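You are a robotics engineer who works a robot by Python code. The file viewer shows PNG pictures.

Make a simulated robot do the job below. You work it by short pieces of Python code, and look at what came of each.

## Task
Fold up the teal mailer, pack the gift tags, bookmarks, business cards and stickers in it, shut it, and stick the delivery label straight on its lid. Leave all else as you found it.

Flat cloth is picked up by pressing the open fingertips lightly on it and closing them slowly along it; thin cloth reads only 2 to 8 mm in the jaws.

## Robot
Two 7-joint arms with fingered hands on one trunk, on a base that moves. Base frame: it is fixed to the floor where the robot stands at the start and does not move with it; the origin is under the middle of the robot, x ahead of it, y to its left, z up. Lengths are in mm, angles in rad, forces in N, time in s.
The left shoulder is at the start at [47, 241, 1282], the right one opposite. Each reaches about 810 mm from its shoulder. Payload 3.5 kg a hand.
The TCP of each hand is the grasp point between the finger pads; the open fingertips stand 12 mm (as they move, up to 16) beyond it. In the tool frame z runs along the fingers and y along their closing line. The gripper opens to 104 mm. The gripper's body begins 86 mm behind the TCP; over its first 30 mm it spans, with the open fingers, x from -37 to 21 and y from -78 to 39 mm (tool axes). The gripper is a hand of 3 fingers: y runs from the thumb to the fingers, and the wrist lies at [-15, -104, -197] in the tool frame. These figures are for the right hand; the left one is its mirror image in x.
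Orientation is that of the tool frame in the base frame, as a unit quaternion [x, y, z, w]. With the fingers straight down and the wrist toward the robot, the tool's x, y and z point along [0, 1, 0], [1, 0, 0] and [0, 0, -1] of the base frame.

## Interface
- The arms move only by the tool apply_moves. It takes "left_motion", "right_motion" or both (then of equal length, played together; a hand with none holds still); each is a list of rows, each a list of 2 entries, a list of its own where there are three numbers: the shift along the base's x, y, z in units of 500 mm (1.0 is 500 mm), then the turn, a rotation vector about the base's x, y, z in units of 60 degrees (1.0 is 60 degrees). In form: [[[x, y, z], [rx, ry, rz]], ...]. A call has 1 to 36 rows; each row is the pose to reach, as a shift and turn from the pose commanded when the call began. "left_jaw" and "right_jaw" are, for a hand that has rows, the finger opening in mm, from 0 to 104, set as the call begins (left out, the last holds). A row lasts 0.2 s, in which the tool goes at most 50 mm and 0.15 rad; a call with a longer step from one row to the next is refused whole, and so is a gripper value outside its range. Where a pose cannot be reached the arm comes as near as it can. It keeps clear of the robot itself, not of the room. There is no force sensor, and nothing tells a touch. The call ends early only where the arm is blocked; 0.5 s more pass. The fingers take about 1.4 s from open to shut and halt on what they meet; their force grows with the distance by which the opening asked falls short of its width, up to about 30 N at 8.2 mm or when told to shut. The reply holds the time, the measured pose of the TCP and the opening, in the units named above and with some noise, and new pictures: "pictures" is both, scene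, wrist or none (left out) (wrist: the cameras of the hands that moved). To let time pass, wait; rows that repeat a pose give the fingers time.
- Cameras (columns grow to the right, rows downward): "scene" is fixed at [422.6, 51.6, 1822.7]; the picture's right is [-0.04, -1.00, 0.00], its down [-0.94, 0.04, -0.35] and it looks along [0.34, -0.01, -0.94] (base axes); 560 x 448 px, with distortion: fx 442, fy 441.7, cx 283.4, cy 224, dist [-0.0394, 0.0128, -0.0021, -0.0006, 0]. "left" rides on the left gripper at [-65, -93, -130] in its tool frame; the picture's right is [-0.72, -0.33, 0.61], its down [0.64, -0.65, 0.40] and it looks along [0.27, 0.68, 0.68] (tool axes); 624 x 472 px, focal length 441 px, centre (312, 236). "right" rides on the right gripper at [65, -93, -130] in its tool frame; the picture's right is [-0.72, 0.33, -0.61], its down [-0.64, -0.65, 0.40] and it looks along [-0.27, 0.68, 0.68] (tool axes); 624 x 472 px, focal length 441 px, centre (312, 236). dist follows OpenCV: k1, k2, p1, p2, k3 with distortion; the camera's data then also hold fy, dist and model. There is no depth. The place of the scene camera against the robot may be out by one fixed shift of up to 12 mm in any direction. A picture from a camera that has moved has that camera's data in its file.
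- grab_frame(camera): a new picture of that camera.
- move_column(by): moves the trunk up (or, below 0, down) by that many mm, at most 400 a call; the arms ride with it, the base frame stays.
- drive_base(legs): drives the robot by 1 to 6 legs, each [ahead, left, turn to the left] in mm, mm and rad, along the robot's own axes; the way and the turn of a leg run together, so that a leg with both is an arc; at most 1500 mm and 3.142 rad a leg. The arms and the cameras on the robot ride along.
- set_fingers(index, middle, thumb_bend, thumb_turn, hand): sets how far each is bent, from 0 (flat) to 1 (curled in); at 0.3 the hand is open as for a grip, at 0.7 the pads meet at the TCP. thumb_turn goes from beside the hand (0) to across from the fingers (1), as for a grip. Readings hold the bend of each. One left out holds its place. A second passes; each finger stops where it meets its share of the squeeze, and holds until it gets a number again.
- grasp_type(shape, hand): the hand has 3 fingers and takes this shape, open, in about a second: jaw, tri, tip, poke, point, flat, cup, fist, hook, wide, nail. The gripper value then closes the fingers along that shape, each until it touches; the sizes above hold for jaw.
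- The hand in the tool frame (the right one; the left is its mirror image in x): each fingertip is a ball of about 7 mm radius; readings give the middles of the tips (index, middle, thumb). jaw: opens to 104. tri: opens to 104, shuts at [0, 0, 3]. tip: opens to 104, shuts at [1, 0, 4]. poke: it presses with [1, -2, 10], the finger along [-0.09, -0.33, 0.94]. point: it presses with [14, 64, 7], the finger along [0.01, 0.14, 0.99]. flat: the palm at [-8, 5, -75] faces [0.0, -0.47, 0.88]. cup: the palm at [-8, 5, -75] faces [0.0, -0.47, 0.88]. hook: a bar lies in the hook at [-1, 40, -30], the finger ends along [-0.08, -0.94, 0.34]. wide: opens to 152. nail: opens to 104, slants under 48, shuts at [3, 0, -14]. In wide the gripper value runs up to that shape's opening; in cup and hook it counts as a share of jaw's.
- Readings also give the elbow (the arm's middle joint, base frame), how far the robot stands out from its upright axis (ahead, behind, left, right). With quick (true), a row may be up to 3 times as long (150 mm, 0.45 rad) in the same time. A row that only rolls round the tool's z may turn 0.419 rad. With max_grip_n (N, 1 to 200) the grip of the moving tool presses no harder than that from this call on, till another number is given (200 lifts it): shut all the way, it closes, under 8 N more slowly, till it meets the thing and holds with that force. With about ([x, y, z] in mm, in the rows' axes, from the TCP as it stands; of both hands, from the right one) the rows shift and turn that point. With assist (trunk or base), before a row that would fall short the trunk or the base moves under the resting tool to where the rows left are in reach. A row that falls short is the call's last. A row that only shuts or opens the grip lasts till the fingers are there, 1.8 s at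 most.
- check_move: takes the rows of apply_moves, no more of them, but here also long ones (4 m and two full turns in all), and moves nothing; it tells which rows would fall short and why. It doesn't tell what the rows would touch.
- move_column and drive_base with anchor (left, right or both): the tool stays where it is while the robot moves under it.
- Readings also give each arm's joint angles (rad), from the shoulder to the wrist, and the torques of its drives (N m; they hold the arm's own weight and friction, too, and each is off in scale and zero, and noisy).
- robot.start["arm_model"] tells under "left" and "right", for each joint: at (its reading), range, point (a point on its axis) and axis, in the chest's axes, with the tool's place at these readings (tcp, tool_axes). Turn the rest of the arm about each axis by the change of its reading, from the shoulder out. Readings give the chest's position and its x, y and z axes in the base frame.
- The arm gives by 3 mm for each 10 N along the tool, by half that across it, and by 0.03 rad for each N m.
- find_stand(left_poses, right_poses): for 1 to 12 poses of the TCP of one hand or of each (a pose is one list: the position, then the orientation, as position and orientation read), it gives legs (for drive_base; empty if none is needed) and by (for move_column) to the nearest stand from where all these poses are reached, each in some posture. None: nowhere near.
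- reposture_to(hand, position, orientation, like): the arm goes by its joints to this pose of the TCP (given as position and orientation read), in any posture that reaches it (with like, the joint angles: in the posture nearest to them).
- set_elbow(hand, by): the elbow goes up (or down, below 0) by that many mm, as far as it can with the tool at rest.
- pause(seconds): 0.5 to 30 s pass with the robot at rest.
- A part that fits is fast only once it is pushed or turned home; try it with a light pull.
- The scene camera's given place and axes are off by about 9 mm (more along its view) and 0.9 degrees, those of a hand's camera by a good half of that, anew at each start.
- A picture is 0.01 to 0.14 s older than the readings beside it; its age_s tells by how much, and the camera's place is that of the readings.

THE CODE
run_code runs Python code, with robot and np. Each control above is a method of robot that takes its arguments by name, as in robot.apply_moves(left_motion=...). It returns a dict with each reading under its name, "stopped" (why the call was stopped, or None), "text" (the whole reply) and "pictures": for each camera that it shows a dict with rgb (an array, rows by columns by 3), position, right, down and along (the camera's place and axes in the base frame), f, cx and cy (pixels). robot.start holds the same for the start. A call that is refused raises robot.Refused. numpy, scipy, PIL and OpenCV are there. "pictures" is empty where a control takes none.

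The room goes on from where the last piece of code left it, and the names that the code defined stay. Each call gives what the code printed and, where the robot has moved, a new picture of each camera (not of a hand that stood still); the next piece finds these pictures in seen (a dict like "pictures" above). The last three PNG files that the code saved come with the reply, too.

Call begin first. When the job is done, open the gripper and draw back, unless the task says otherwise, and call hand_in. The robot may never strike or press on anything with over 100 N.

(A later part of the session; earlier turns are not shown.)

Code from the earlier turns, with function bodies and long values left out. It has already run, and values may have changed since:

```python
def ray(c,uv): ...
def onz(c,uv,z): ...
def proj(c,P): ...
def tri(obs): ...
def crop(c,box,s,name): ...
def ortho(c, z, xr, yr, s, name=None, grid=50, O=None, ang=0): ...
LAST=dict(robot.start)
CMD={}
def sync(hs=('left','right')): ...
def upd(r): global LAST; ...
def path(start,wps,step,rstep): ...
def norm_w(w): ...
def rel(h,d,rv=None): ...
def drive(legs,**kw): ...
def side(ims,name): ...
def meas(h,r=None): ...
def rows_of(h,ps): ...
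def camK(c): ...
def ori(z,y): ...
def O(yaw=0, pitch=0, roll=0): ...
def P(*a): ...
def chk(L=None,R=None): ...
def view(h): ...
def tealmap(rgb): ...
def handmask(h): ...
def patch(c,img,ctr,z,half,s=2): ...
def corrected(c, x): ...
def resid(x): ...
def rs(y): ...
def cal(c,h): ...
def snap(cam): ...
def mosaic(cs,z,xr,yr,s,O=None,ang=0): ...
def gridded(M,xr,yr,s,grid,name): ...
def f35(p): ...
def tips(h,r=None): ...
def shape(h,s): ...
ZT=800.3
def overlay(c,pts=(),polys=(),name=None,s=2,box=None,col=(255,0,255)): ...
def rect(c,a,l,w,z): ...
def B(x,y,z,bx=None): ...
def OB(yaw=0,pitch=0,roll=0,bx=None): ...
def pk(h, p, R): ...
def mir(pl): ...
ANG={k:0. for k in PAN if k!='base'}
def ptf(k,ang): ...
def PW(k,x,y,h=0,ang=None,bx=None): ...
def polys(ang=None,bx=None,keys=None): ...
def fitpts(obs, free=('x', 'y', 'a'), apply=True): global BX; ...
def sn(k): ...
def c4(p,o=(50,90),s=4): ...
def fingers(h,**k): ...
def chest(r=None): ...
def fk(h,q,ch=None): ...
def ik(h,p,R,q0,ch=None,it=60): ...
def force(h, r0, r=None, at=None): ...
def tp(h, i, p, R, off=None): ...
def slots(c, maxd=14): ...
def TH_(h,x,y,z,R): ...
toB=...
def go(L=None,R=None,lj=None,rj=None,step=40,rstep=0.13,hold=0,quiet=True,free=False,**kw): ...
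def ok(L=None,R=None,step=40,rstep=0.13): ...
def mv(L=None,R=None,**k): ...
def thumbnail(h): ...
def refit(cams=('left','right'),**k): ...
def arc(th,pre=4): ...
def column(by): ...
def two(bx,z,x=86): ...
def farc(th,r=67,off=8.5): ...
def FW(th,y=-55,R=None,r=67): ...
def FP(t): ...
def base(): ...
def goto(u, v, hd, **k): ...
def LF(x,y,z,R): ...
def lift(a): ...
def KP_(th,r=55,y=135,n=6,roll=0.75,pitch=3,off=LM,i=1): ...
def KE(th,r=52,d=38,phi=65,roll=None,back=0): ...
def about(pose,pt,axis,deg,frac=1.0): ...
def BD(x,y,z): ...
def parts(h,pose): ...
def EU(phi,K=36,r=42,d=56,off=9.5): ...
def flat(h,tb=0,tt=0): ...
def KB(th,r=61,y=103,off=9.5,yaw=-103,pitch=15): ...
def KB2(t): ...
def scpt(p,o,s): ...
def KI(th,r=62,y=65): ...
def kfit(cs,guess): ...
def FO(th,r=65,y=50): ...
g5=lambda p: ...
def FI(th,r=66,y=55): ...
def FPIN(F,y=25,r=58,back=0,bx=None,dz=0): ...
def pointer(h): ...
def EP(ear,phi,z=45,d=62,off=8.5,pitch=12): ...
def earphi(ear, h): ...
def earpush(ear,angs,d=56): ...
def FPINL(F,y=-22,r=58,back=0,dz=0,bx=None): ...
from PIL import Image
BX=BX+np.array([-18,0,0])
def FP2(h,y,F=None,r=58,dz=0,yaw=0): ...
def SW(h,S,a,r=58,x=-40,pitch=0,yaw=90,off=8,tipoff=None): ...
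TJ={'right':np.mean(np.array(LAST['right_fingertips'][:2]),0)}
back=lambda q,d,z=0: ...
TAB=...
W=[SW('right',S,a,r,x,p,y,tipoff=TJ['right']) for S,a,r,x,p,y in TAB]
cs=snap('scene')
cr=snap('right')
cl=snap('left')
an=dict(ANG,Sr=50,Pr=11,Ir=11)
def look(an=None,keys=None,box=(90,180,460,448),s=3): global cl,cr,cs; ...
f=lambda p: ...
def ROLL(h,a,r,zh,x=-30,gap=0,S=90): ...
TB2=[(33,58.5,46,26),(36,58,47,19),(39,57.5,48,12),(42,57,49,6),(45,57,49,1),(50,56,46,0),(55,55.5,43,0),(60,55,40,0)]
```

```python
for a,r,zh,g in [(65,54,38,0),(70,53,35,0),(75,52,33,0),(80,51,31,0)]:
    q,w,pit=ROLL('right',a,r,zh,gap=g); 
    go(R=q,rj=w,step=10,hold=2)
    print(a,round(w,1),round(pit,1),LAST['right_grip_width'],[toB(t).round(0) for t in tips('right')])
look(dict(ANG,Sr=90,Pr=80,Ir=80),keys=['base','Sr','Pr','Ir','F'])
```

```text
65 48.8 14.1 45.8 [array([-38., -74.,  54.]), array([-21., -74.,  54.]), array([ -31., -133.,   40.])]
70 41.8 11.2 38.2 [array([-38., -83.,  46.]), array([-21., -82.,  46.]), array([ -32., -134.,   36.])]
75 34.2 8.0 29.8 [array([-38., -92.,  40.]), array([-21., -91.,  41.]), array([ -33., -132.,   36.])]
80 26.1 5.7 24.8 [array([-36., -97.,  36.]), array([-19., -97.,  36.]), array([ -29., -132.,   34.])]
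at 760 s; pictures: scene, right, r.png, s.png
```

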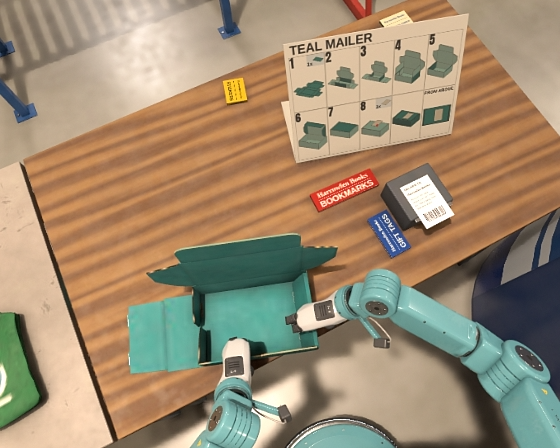

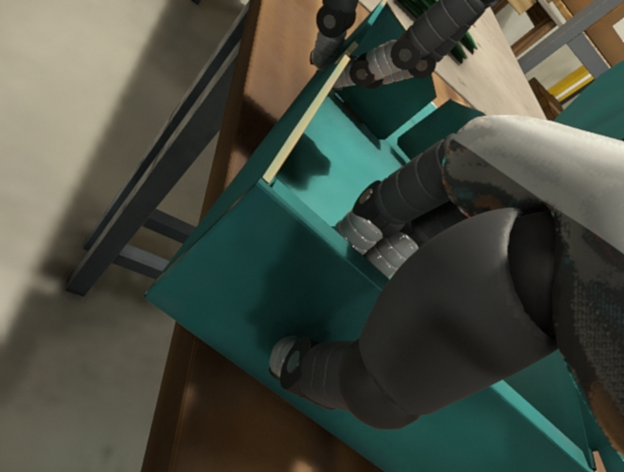

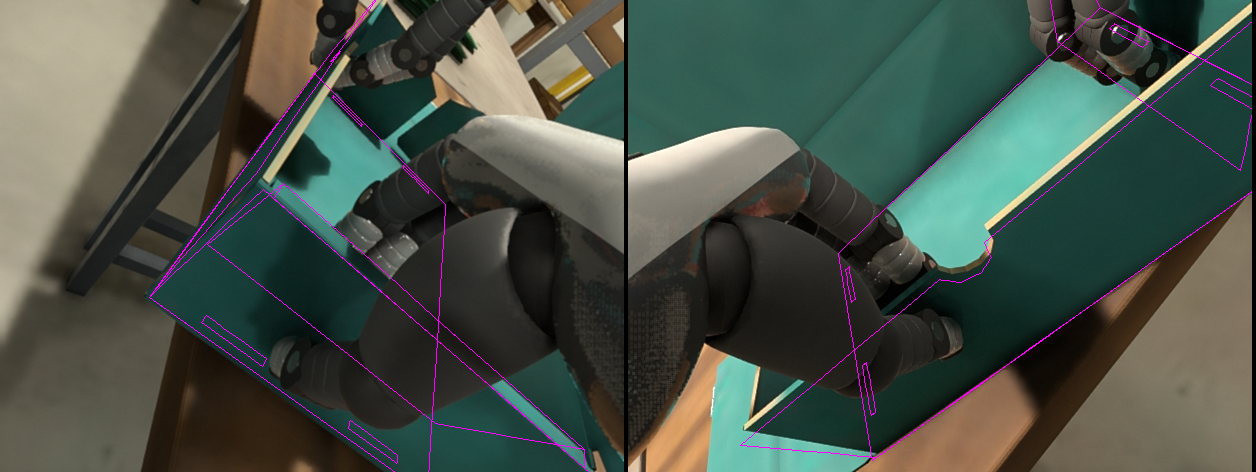

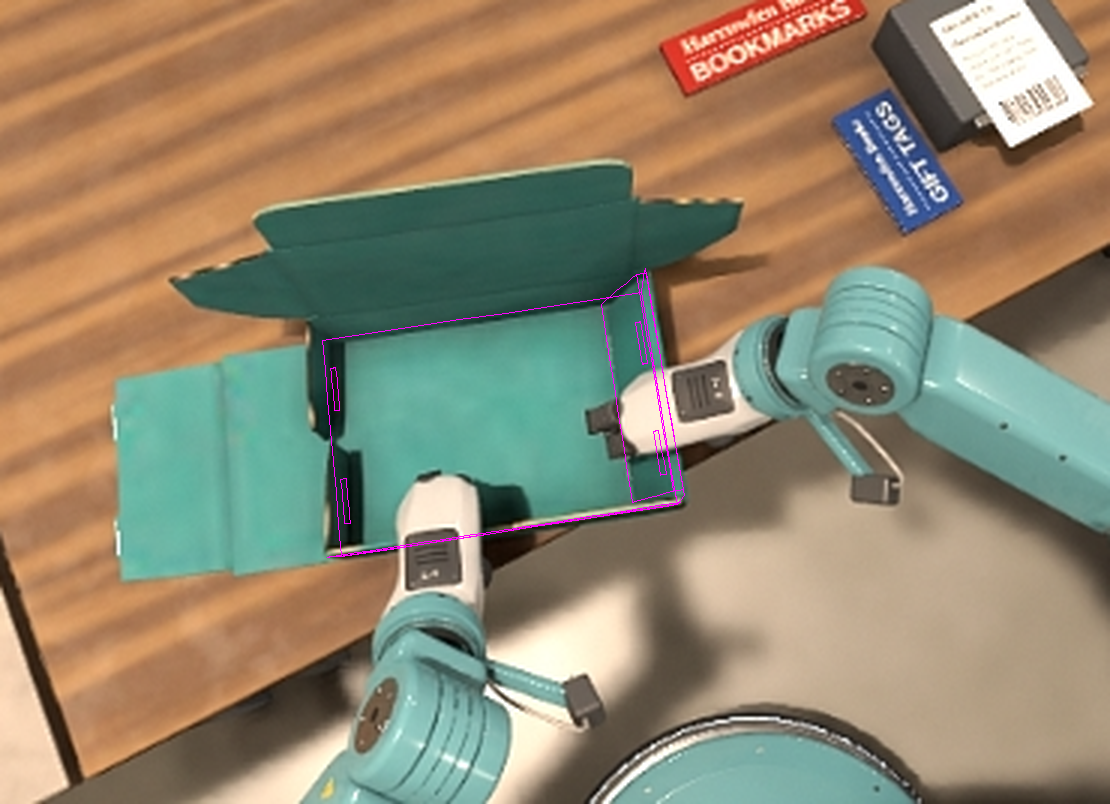

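```python
for a,r,zh,g in [(84,50.5,31,0),(87,50,30,0),(90,50,29,0)]:
    q,w,pit=ROLL('right',a,r,zh,gap=g); 
    go(R=q,rj=w,step=10,hold=2)
    print(a,round(w,1),round(pit,1),LAST['right_grip_width'],[toB(t).round(0) for t in tips('right')])
go(rj=3,hold=3); print(LAST['right_grip_width'],[toB(t).round(0) for t in tips('right')])
look(dict(ANG,Sr=90,Pr=90,Ir=90),keys=['base','Sr','Pr','Ir','F'])
```

```text
84 19.3 1.7 23.1 [array([ -38., -100.,   36.]), array([ -20., -100.,   37.]), array([ -32., -134.,   37.])]
OFF right at [ 490.39 -225.14  838.  ] err [2.07 2.35 4.46] rot err [ 0.01 -0.   -0.  ] w 19.6
87 14.2 1.0 19.6 [array([ -37., -100.,   35.]), array([ -20., -101.,   35.]), array([ -30., -133.,   36.])]
OFF right at [ 490.25 -226.4   838.2 ] err [2.74 3.5  5.9 ] rot err [ 0.02 -0.01 -0.  ] w 19.6
90 9.0 0.0 19.6 [array([ -38., -103.,   35.]), array([ -19., -102.,   35.]), array([ -30., -134.,   36.])]
OFF right at [ 490.53 -226.75  838.1 ] err [3.02 3.15 5.8 ] rot err [ 0.02 -0.   -0.  ] w 19.4
19.4 [array([ -38., -103.,   35.]), array([ -20., -102.,   35.]), array([ -31., -133.,   36.])]
at 764 s; pictures: scene, right, r.png, s.png
```

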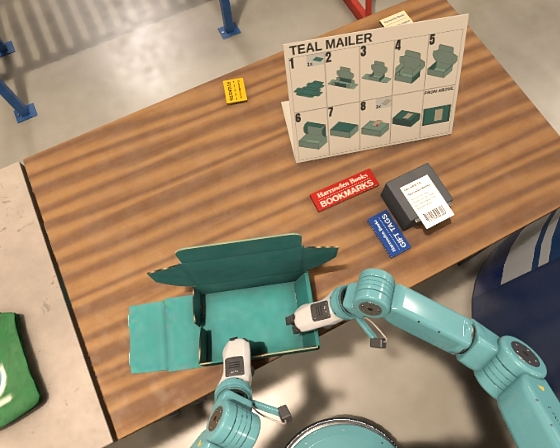

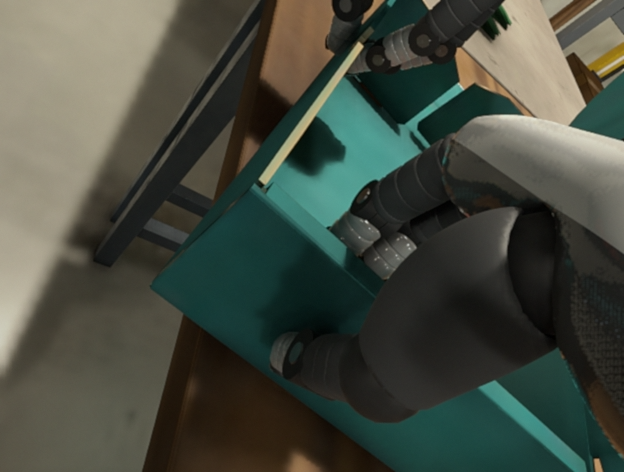

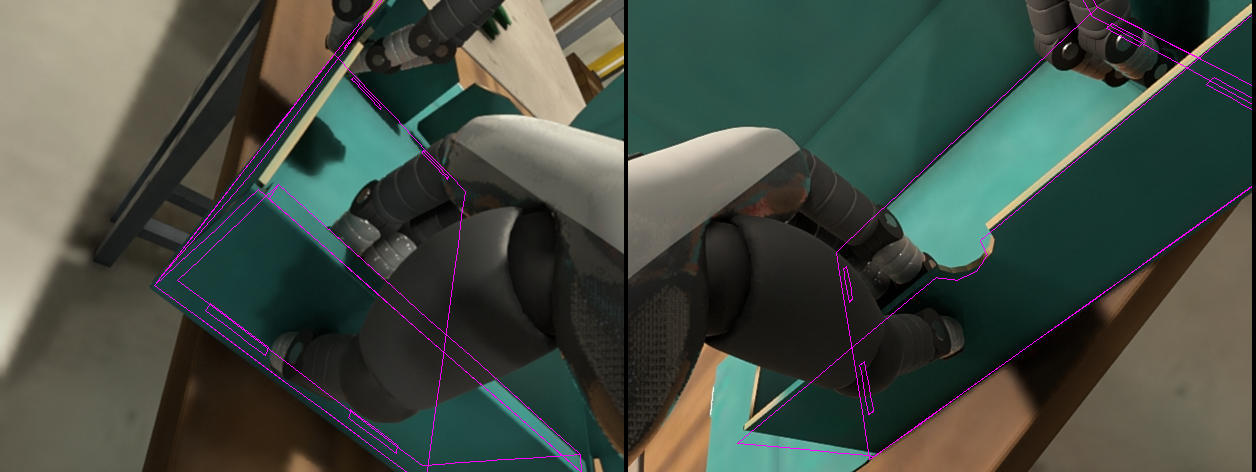

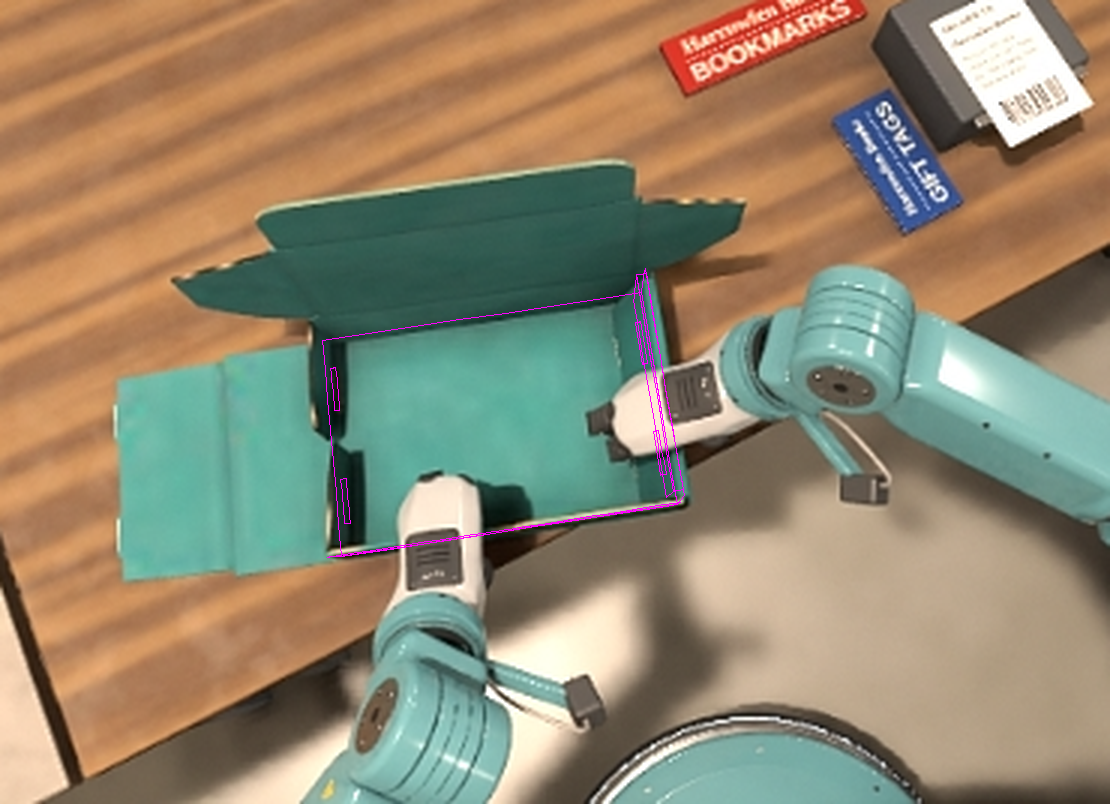

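```python
crop(cs,(270,255,335,360),9,'a.png')
p,R_=CMD['right']
for dz in (3,6,8):
    go(R=(p+P(0,0,dz),R_),hold=2); print(dz,LAST['right_grip_width'],[toB(t).round(0) for t in tips('right')],meas('right')[0]-CMD['right'][0])
cs=snap('scene'); cr=snap('right'); cl=snap('left')
crop(cs,(270,255,335,360),9,'b.png')
side([Image.open('a.png'),Image.open('b.png')],'a.png')
side([cr,cl],'r.png')
```

```text
3 19.4 [array([ -38., -105.,   35.]), array([ -20., -104.,   36.]), array([ -31., -134.,   36.])] [2.19 1.55 2.9 ]
6 18.1 [array([ -39., -106.,   34.]), array([ -20., -106.,   36.]), array([ -32., -135.,   35.])] [ 1.    0.88 -0.3 ]
8 16.8 [array([ -36., -109.,   38.]), array([ -22., -109.,   39.]), array([ -33., -132.,   38.])] [0.51 1.   0.4 ]
at 768 s; pictures: scene, right, b.png, a.png, r.png
```

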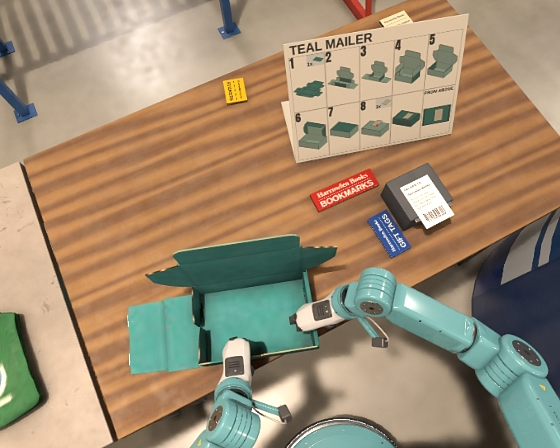

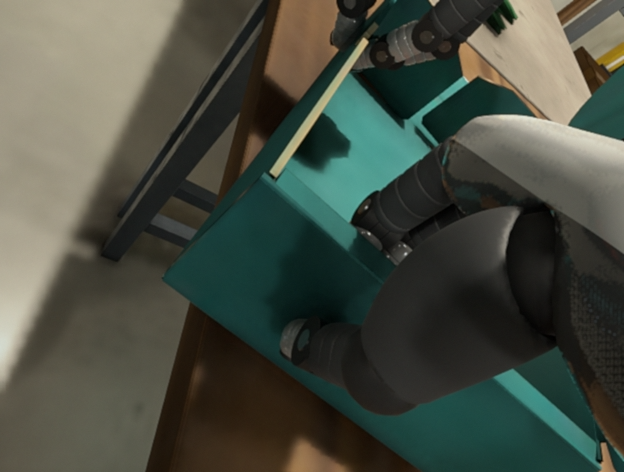

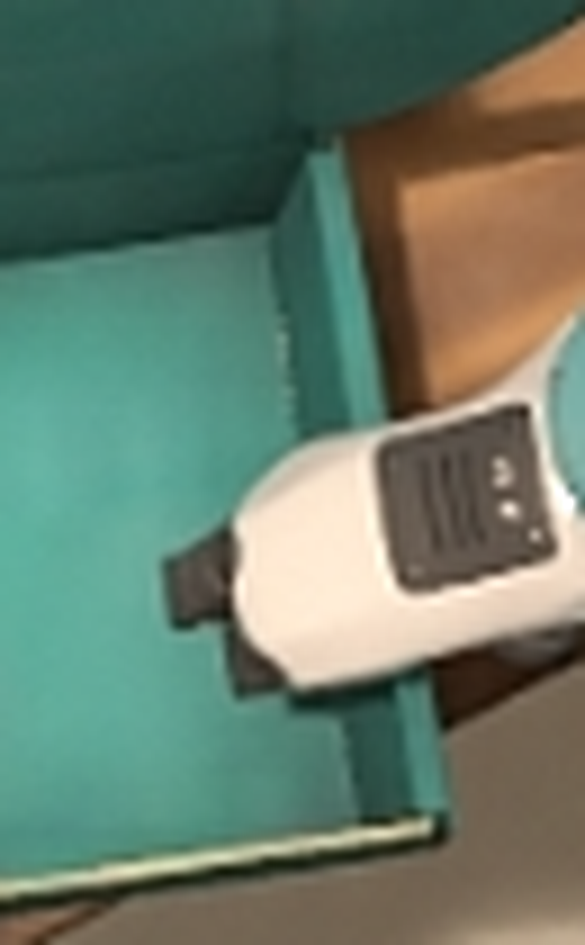

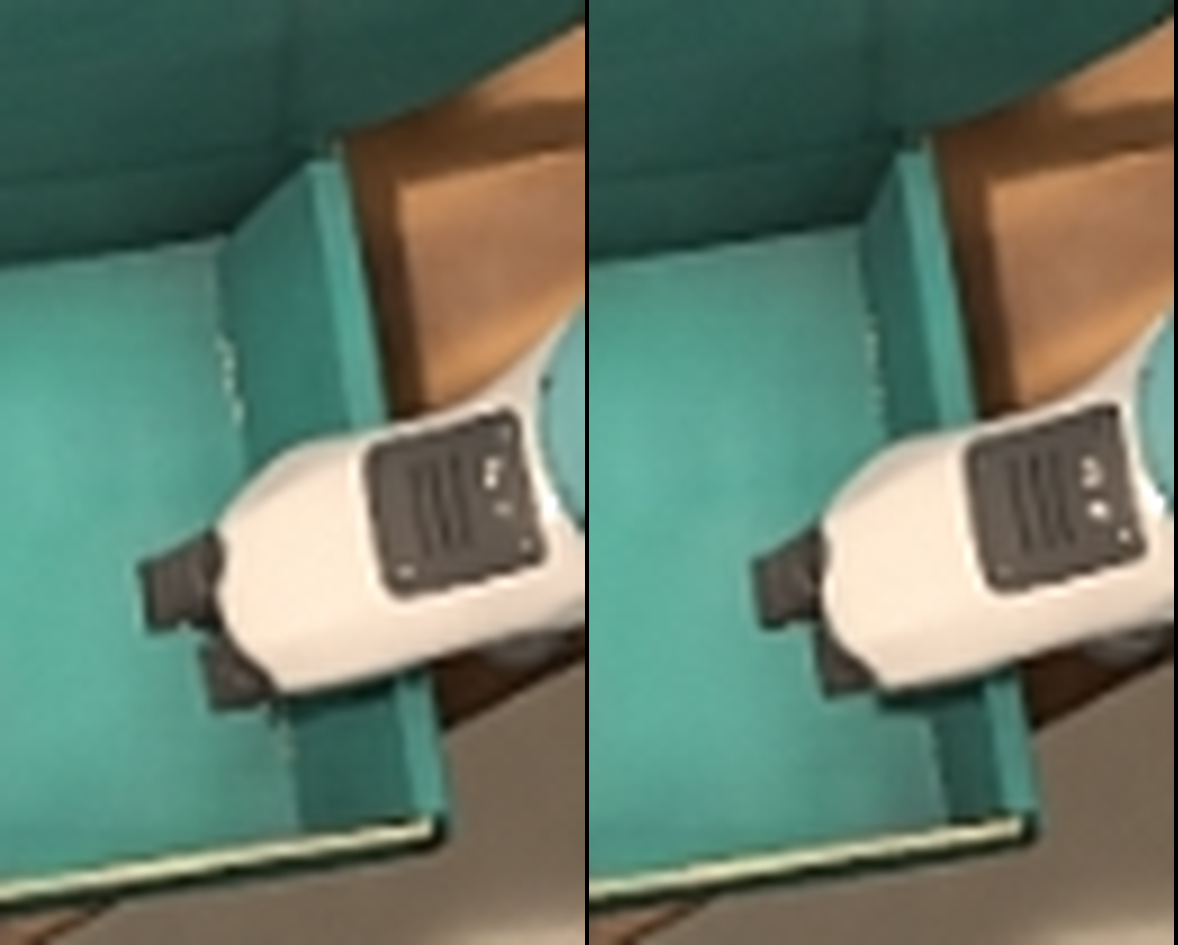

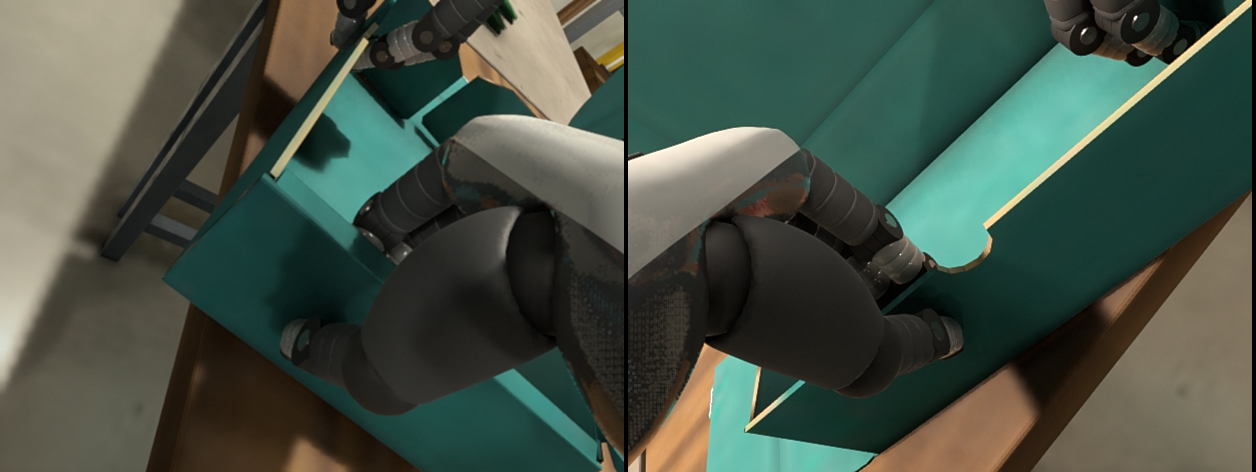

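```python
def st(h='right'): print(LAST[h+'_grip_width'],[toB(t).round(1) for t in tips(h)],LAST[h+'_bend'],(meas(h)[0]-CMD[h][0]).round(1))
st()
go(rj=0,hold=5); st()
upd(robot.pause(seconds=1)); st()
cs=snap('scene'); cr=snap('right'); cl=snap('left')
crop(cs,(270,255,335,360),9,'a.png')
side([cr,cl],'r.png')
```

```text
16.8 [array([ -36.3, -108.8,   37.6]), array([ -21.8, -108.6,   39.5]), array([ -32.7, -132.3,   38.1])] [0.68, 0.68, 0.65, 1.0] [0.5 1.  0.4]
11.6 [array([ -39.3, -112.5,   38.2]), array([ -20.5, -113.2,   39.3]), array([ -33.2, -130.1,   40.3])] [0.7, 0.7, 0.66, 1.0] [0.7 0.5 0.2]
11.6 [array([ -39.3, -112.5,   38.2]), array([ -20.5, -113.2,   39.3]), array([ -33.2, -130.1,   40.3])] [0.7, 0.7, 0.66, 1.0] [0.7 0.5 0.2]
at 770 s; pictures: scene, a.png, r.png
```

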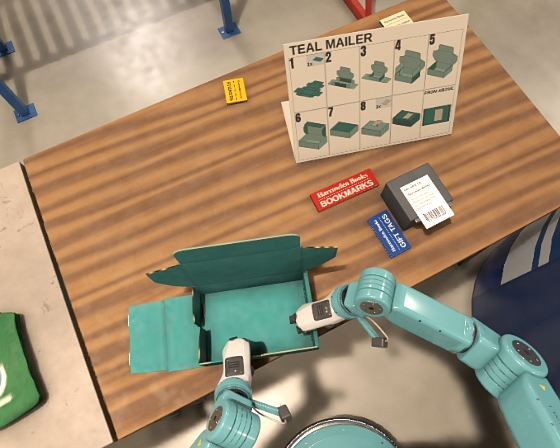

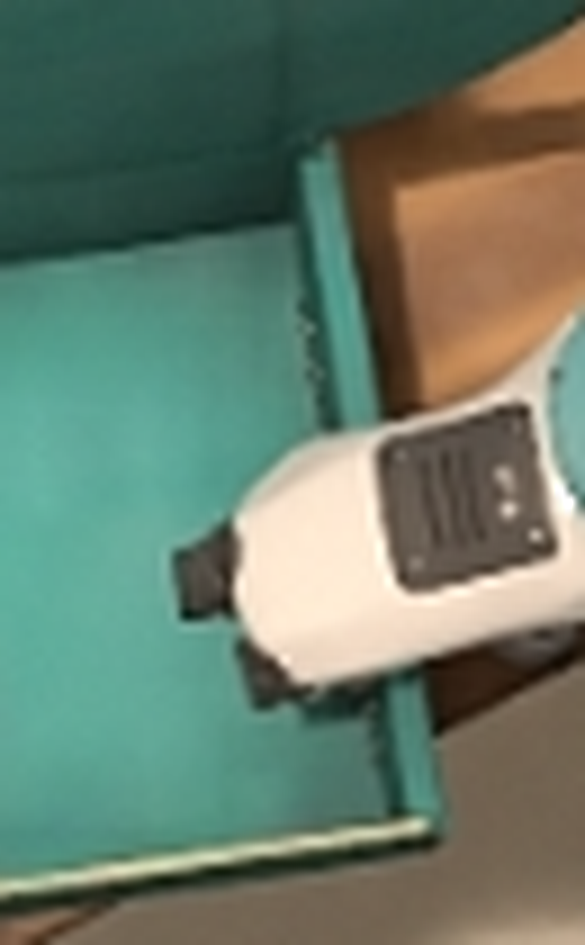

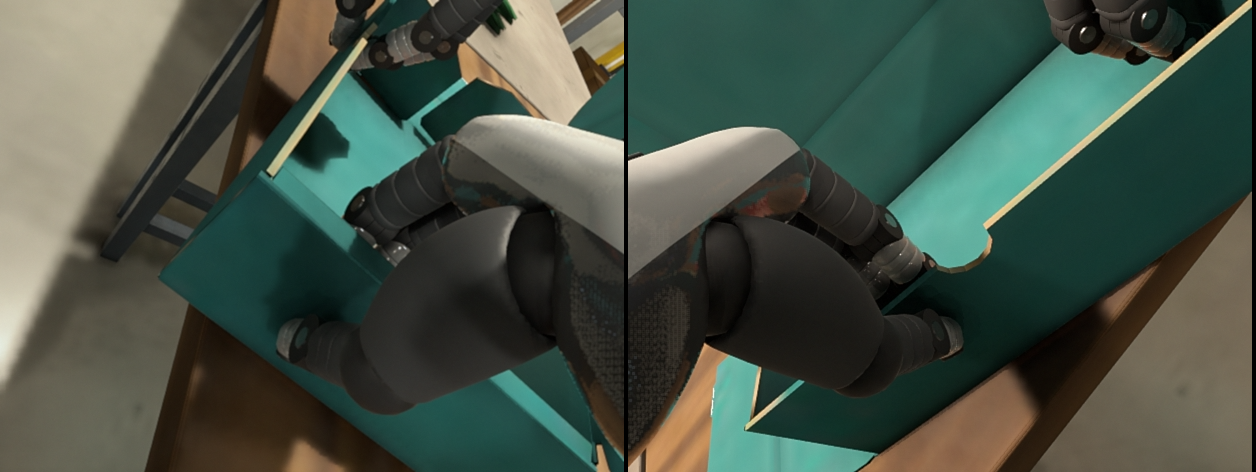

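```python
go(R=rel('right',[0,0,-4]),hold=2); st()
go(R=rel('right',[0,0,2]),hold=1)
go(rj=22,hold=3); st()
go(rj=36,hold=3); st()
cs=snap('scene'); cr=snap('right'); cl=snap('left')
crop(cs,(270,255,335,360),9,'a.png')
side([cr,cl],'r.png')
```

```text
11.6 [array([ -37.3, -113.2,   35. ]), array([ -18.5, -113.8,   36. ]), array([ -31.2, -130.7,   37. ])] [0.7, 0.7, 0.66, 1.0] [ 2.4 -0.8  0.9]
21.9 [array([ -38.1, -105.9,   34.8]), array([ -20.1, -106. ,   35.1]), array([ -31.5, -142.9,   36. ])] [0.62, 0.62, 0.61, 1.0] [ 0.5 -1.   1.1]
35.0 [array([-38.1, -98.3,  34.7]), array([-20.5, -98.3,  34.9]), array([ -31.4, -148.9,   36.2])] [0.56, 0.56, 0.56, 1.0] [ 0.5 -1.   1.1]
at 775 s; pictures: scene, right, a.png, r.png
```

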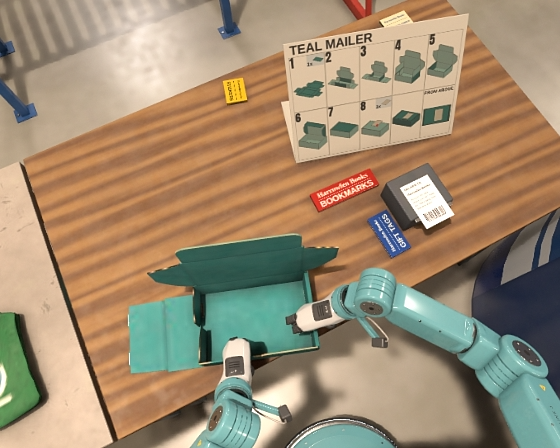

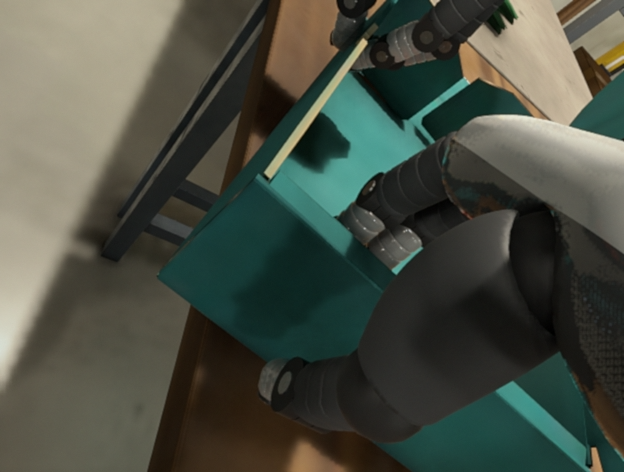

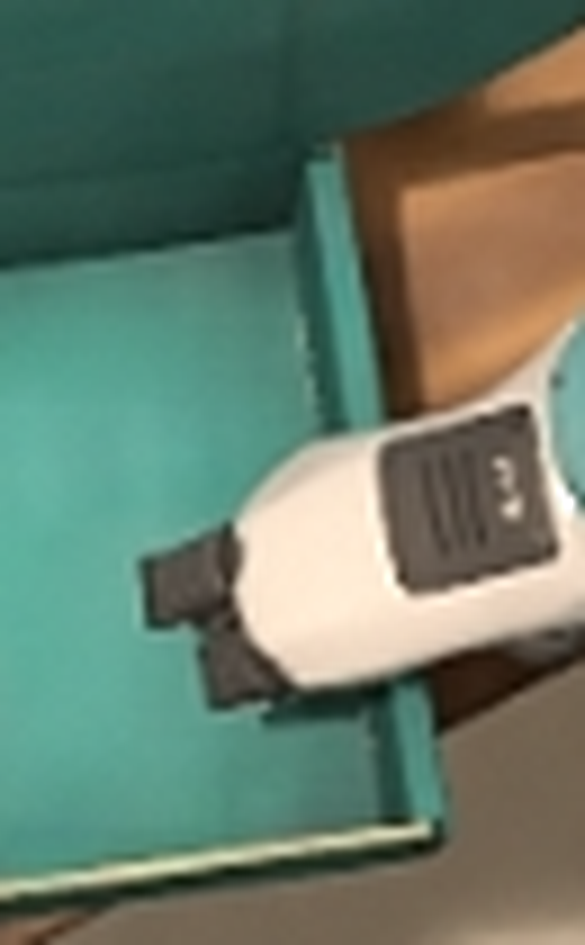

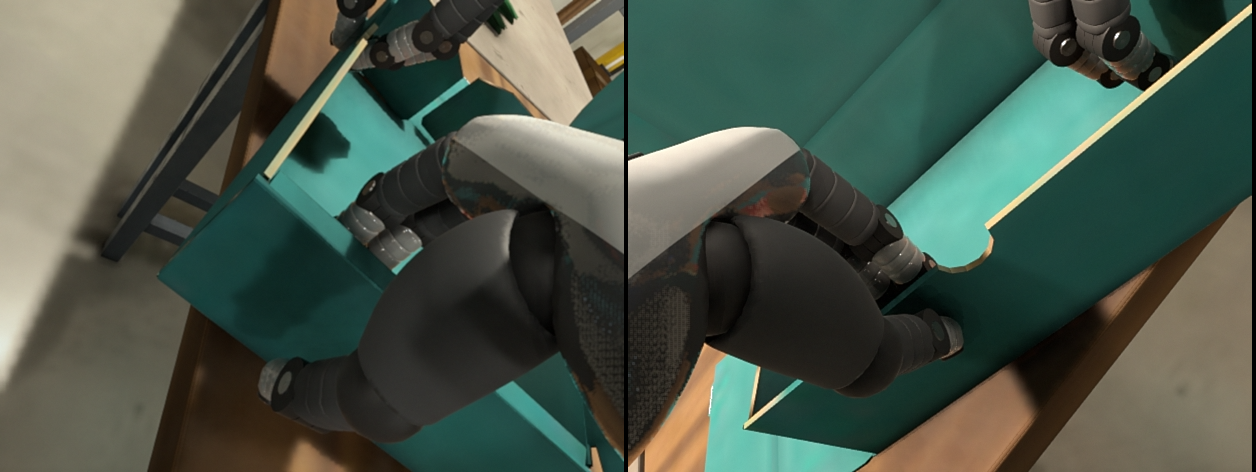

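```python
go(R=rel('right',[0,0,75]),step=20)
go(lj=30,hold=3)
go(L=rel('left',[0,0,50]),step=20)
cs=snap('scene'); cr=snap('right'); cl=snap('left')
crop(cs,(120,220,350,390),5,'a.png')
crop(cl,(312,0,624,236),4,'l.png')
```

```text
at 780 s; pictures: scene, right, left, a.png, l.png
```

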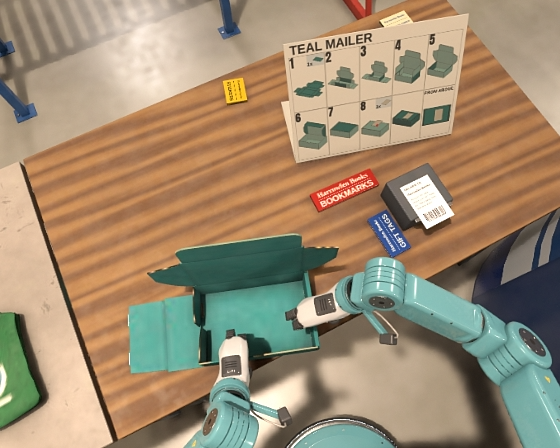

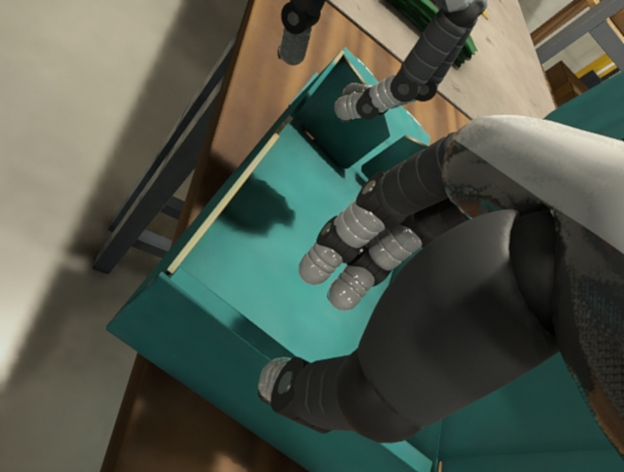

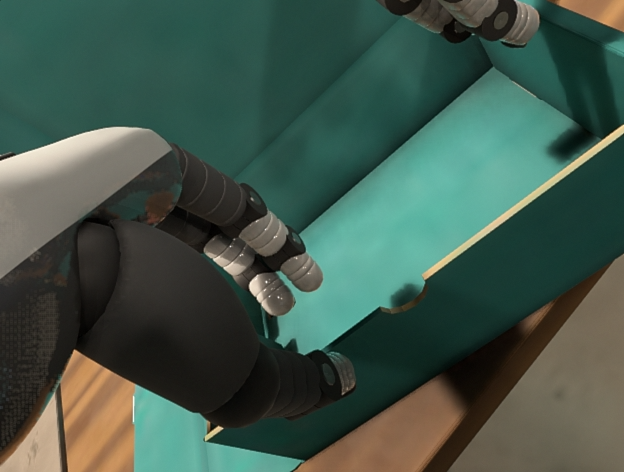

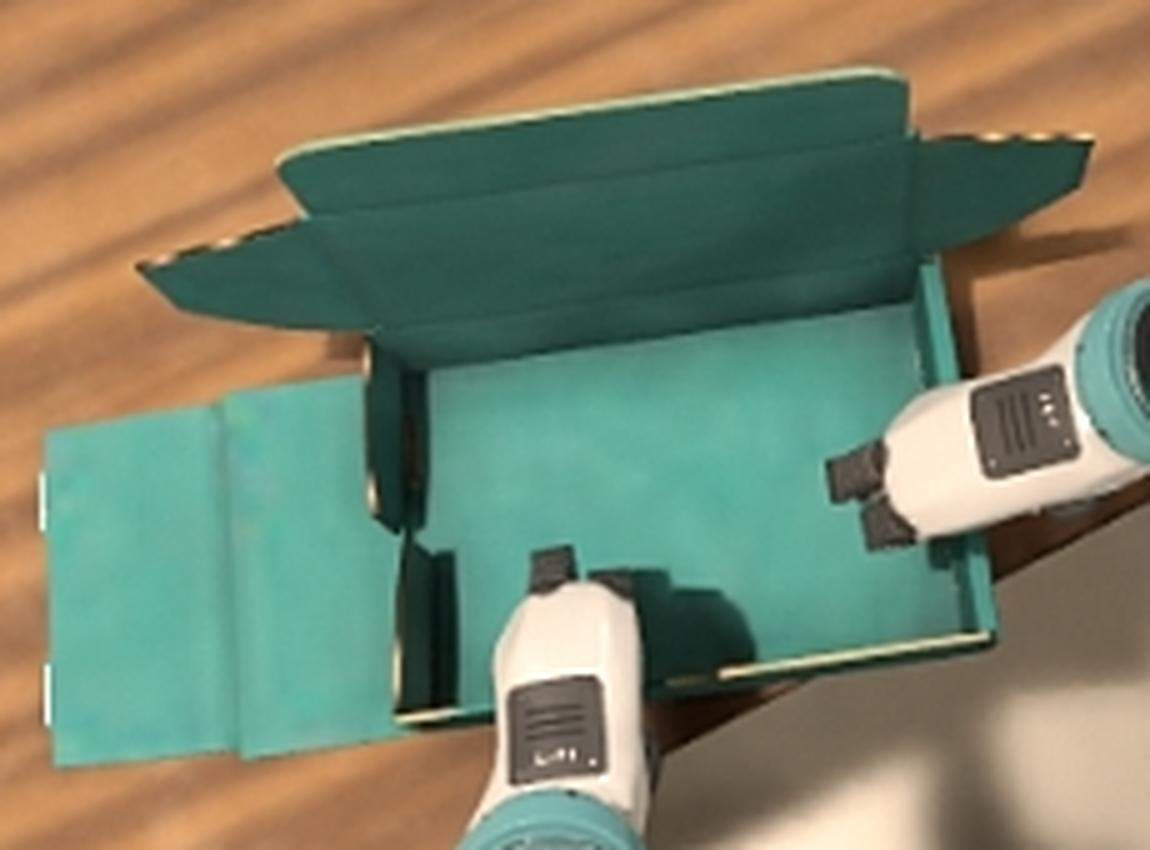

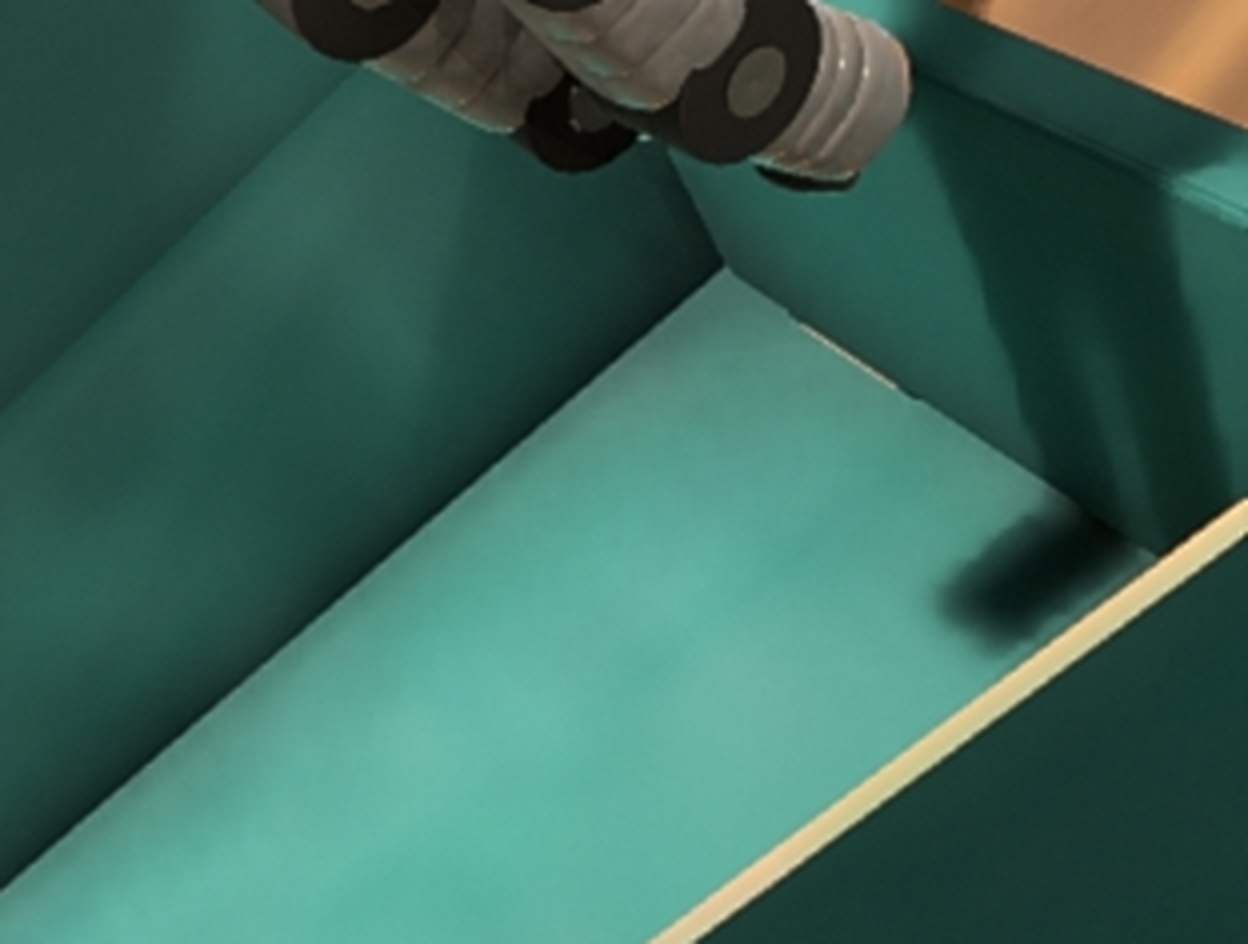

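```python
ANG.update(Sr=88,Pr=90,Ir=90,F=89,K=88)
mv(L=(B(-130,130,170),OB(0,5)),R=(B(-110,-130,170),OB(40,5)),step=30)
goto(13,-190,8)
mv(L=(P(400,120,ZT+190),O(-15,5)),R=(B(-85,-35,135),OB(-2,1)),step=30,rj=36)
cs=snap('scene'); cr=snap('right'); cl=snap('left')
side([overlay(cr,polys=polys(),s=1),overlay(cl,polys=polys(),s=1)],'r.png')
overlay(cs,polys=polys(),name='s.png',s=3,box=(90,180,460,448))
```

```text
base [92.0, -168.5, 0.572] [493.0, 240.0, 537.0, 389.0]
base uv [  13.8 -191.5    8.3]
at 787 s; pictures: scene, right, left, r.png, s.png
```

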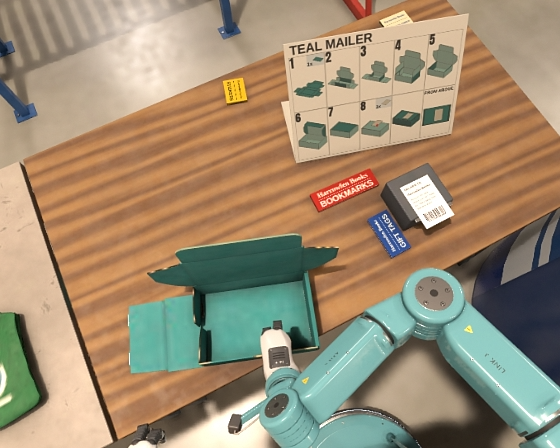

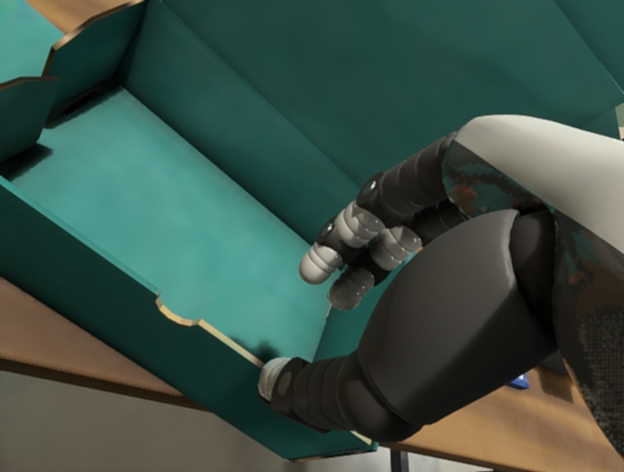

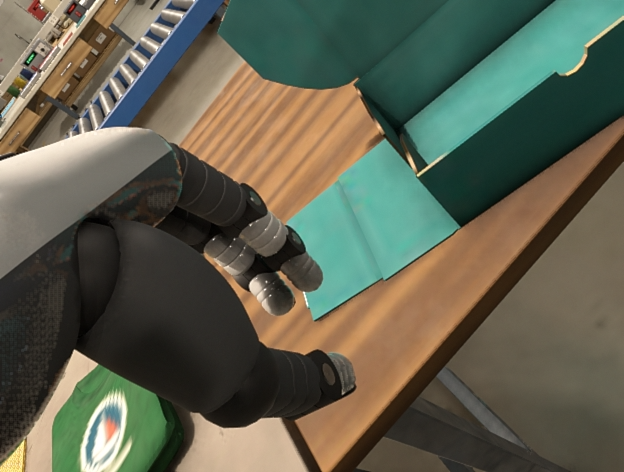

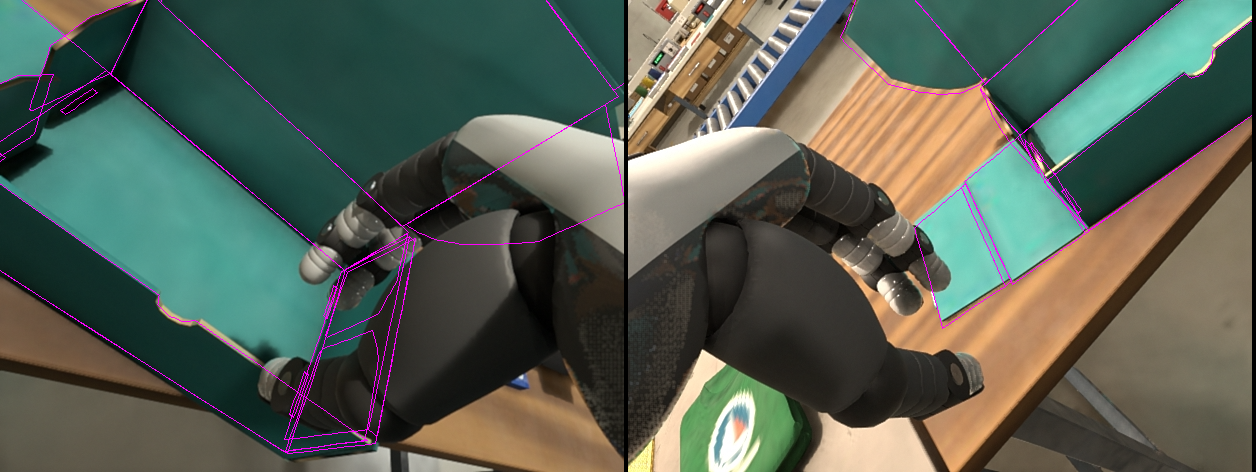

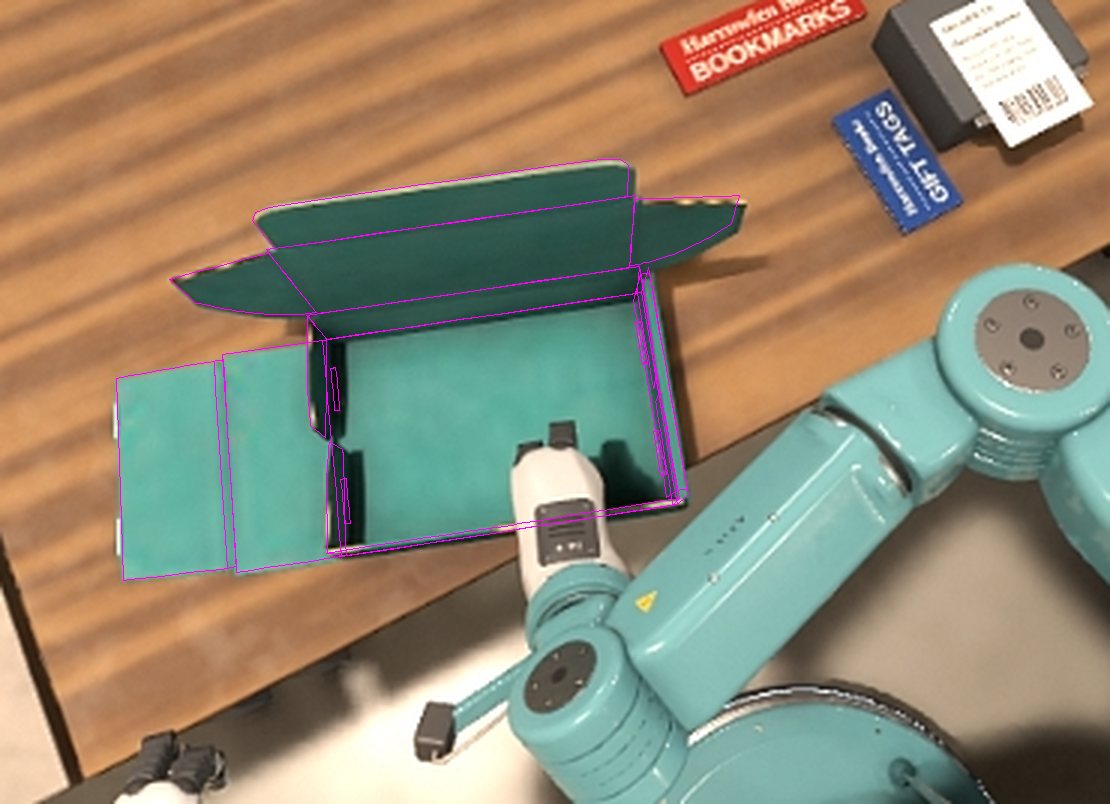

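```python
print(LAST['right_elbow'])
mv(R=FP2('right',-35,yaw=-1),step=15)
go(rj=0,hold=6); st()
B0=BX.copy(); B1=np.array([558,-190,19.])
def FPb(bx,y=-35,dz=0,yaw=0): return (PW('F',-82-58,y,0,None,bx)+P(0,0,dz),OB(yaw,90-ANG['F'],0,bx))
W=[FPb(B0+(B1-B0)*t+np.array([15*np.sin(np.pi*t),0,0]),dz=0.5) for t in np.linspace(0.1,1,10)]
print(ok(R=W))
go(R=W,step=8,rstep=0.04,hold=2)
BX=B1.copy(); look(); st()
```

```text
[526.7, -179.7, 1113.5]
0.3 [array([-79.7, -27.2,  54.7]), array([-78.5, -44. ,  56.6]), array([-90.9, -33.6,  56.7])] [0.7, 0.71, 0.69, 1.0] [ 0.8  1.5 -0.2]
True
0.3 [array([-80.2, -28.3,  56.1]), array([-77.5, -44.8,  57.9]), array([-91.3, -34.9,  57.9])] [0.7, 0.71, 0.69, 1.0] [-0.3  0.4  0.6]
at 796 s; pictures: scene, right, r.png, s.png
```

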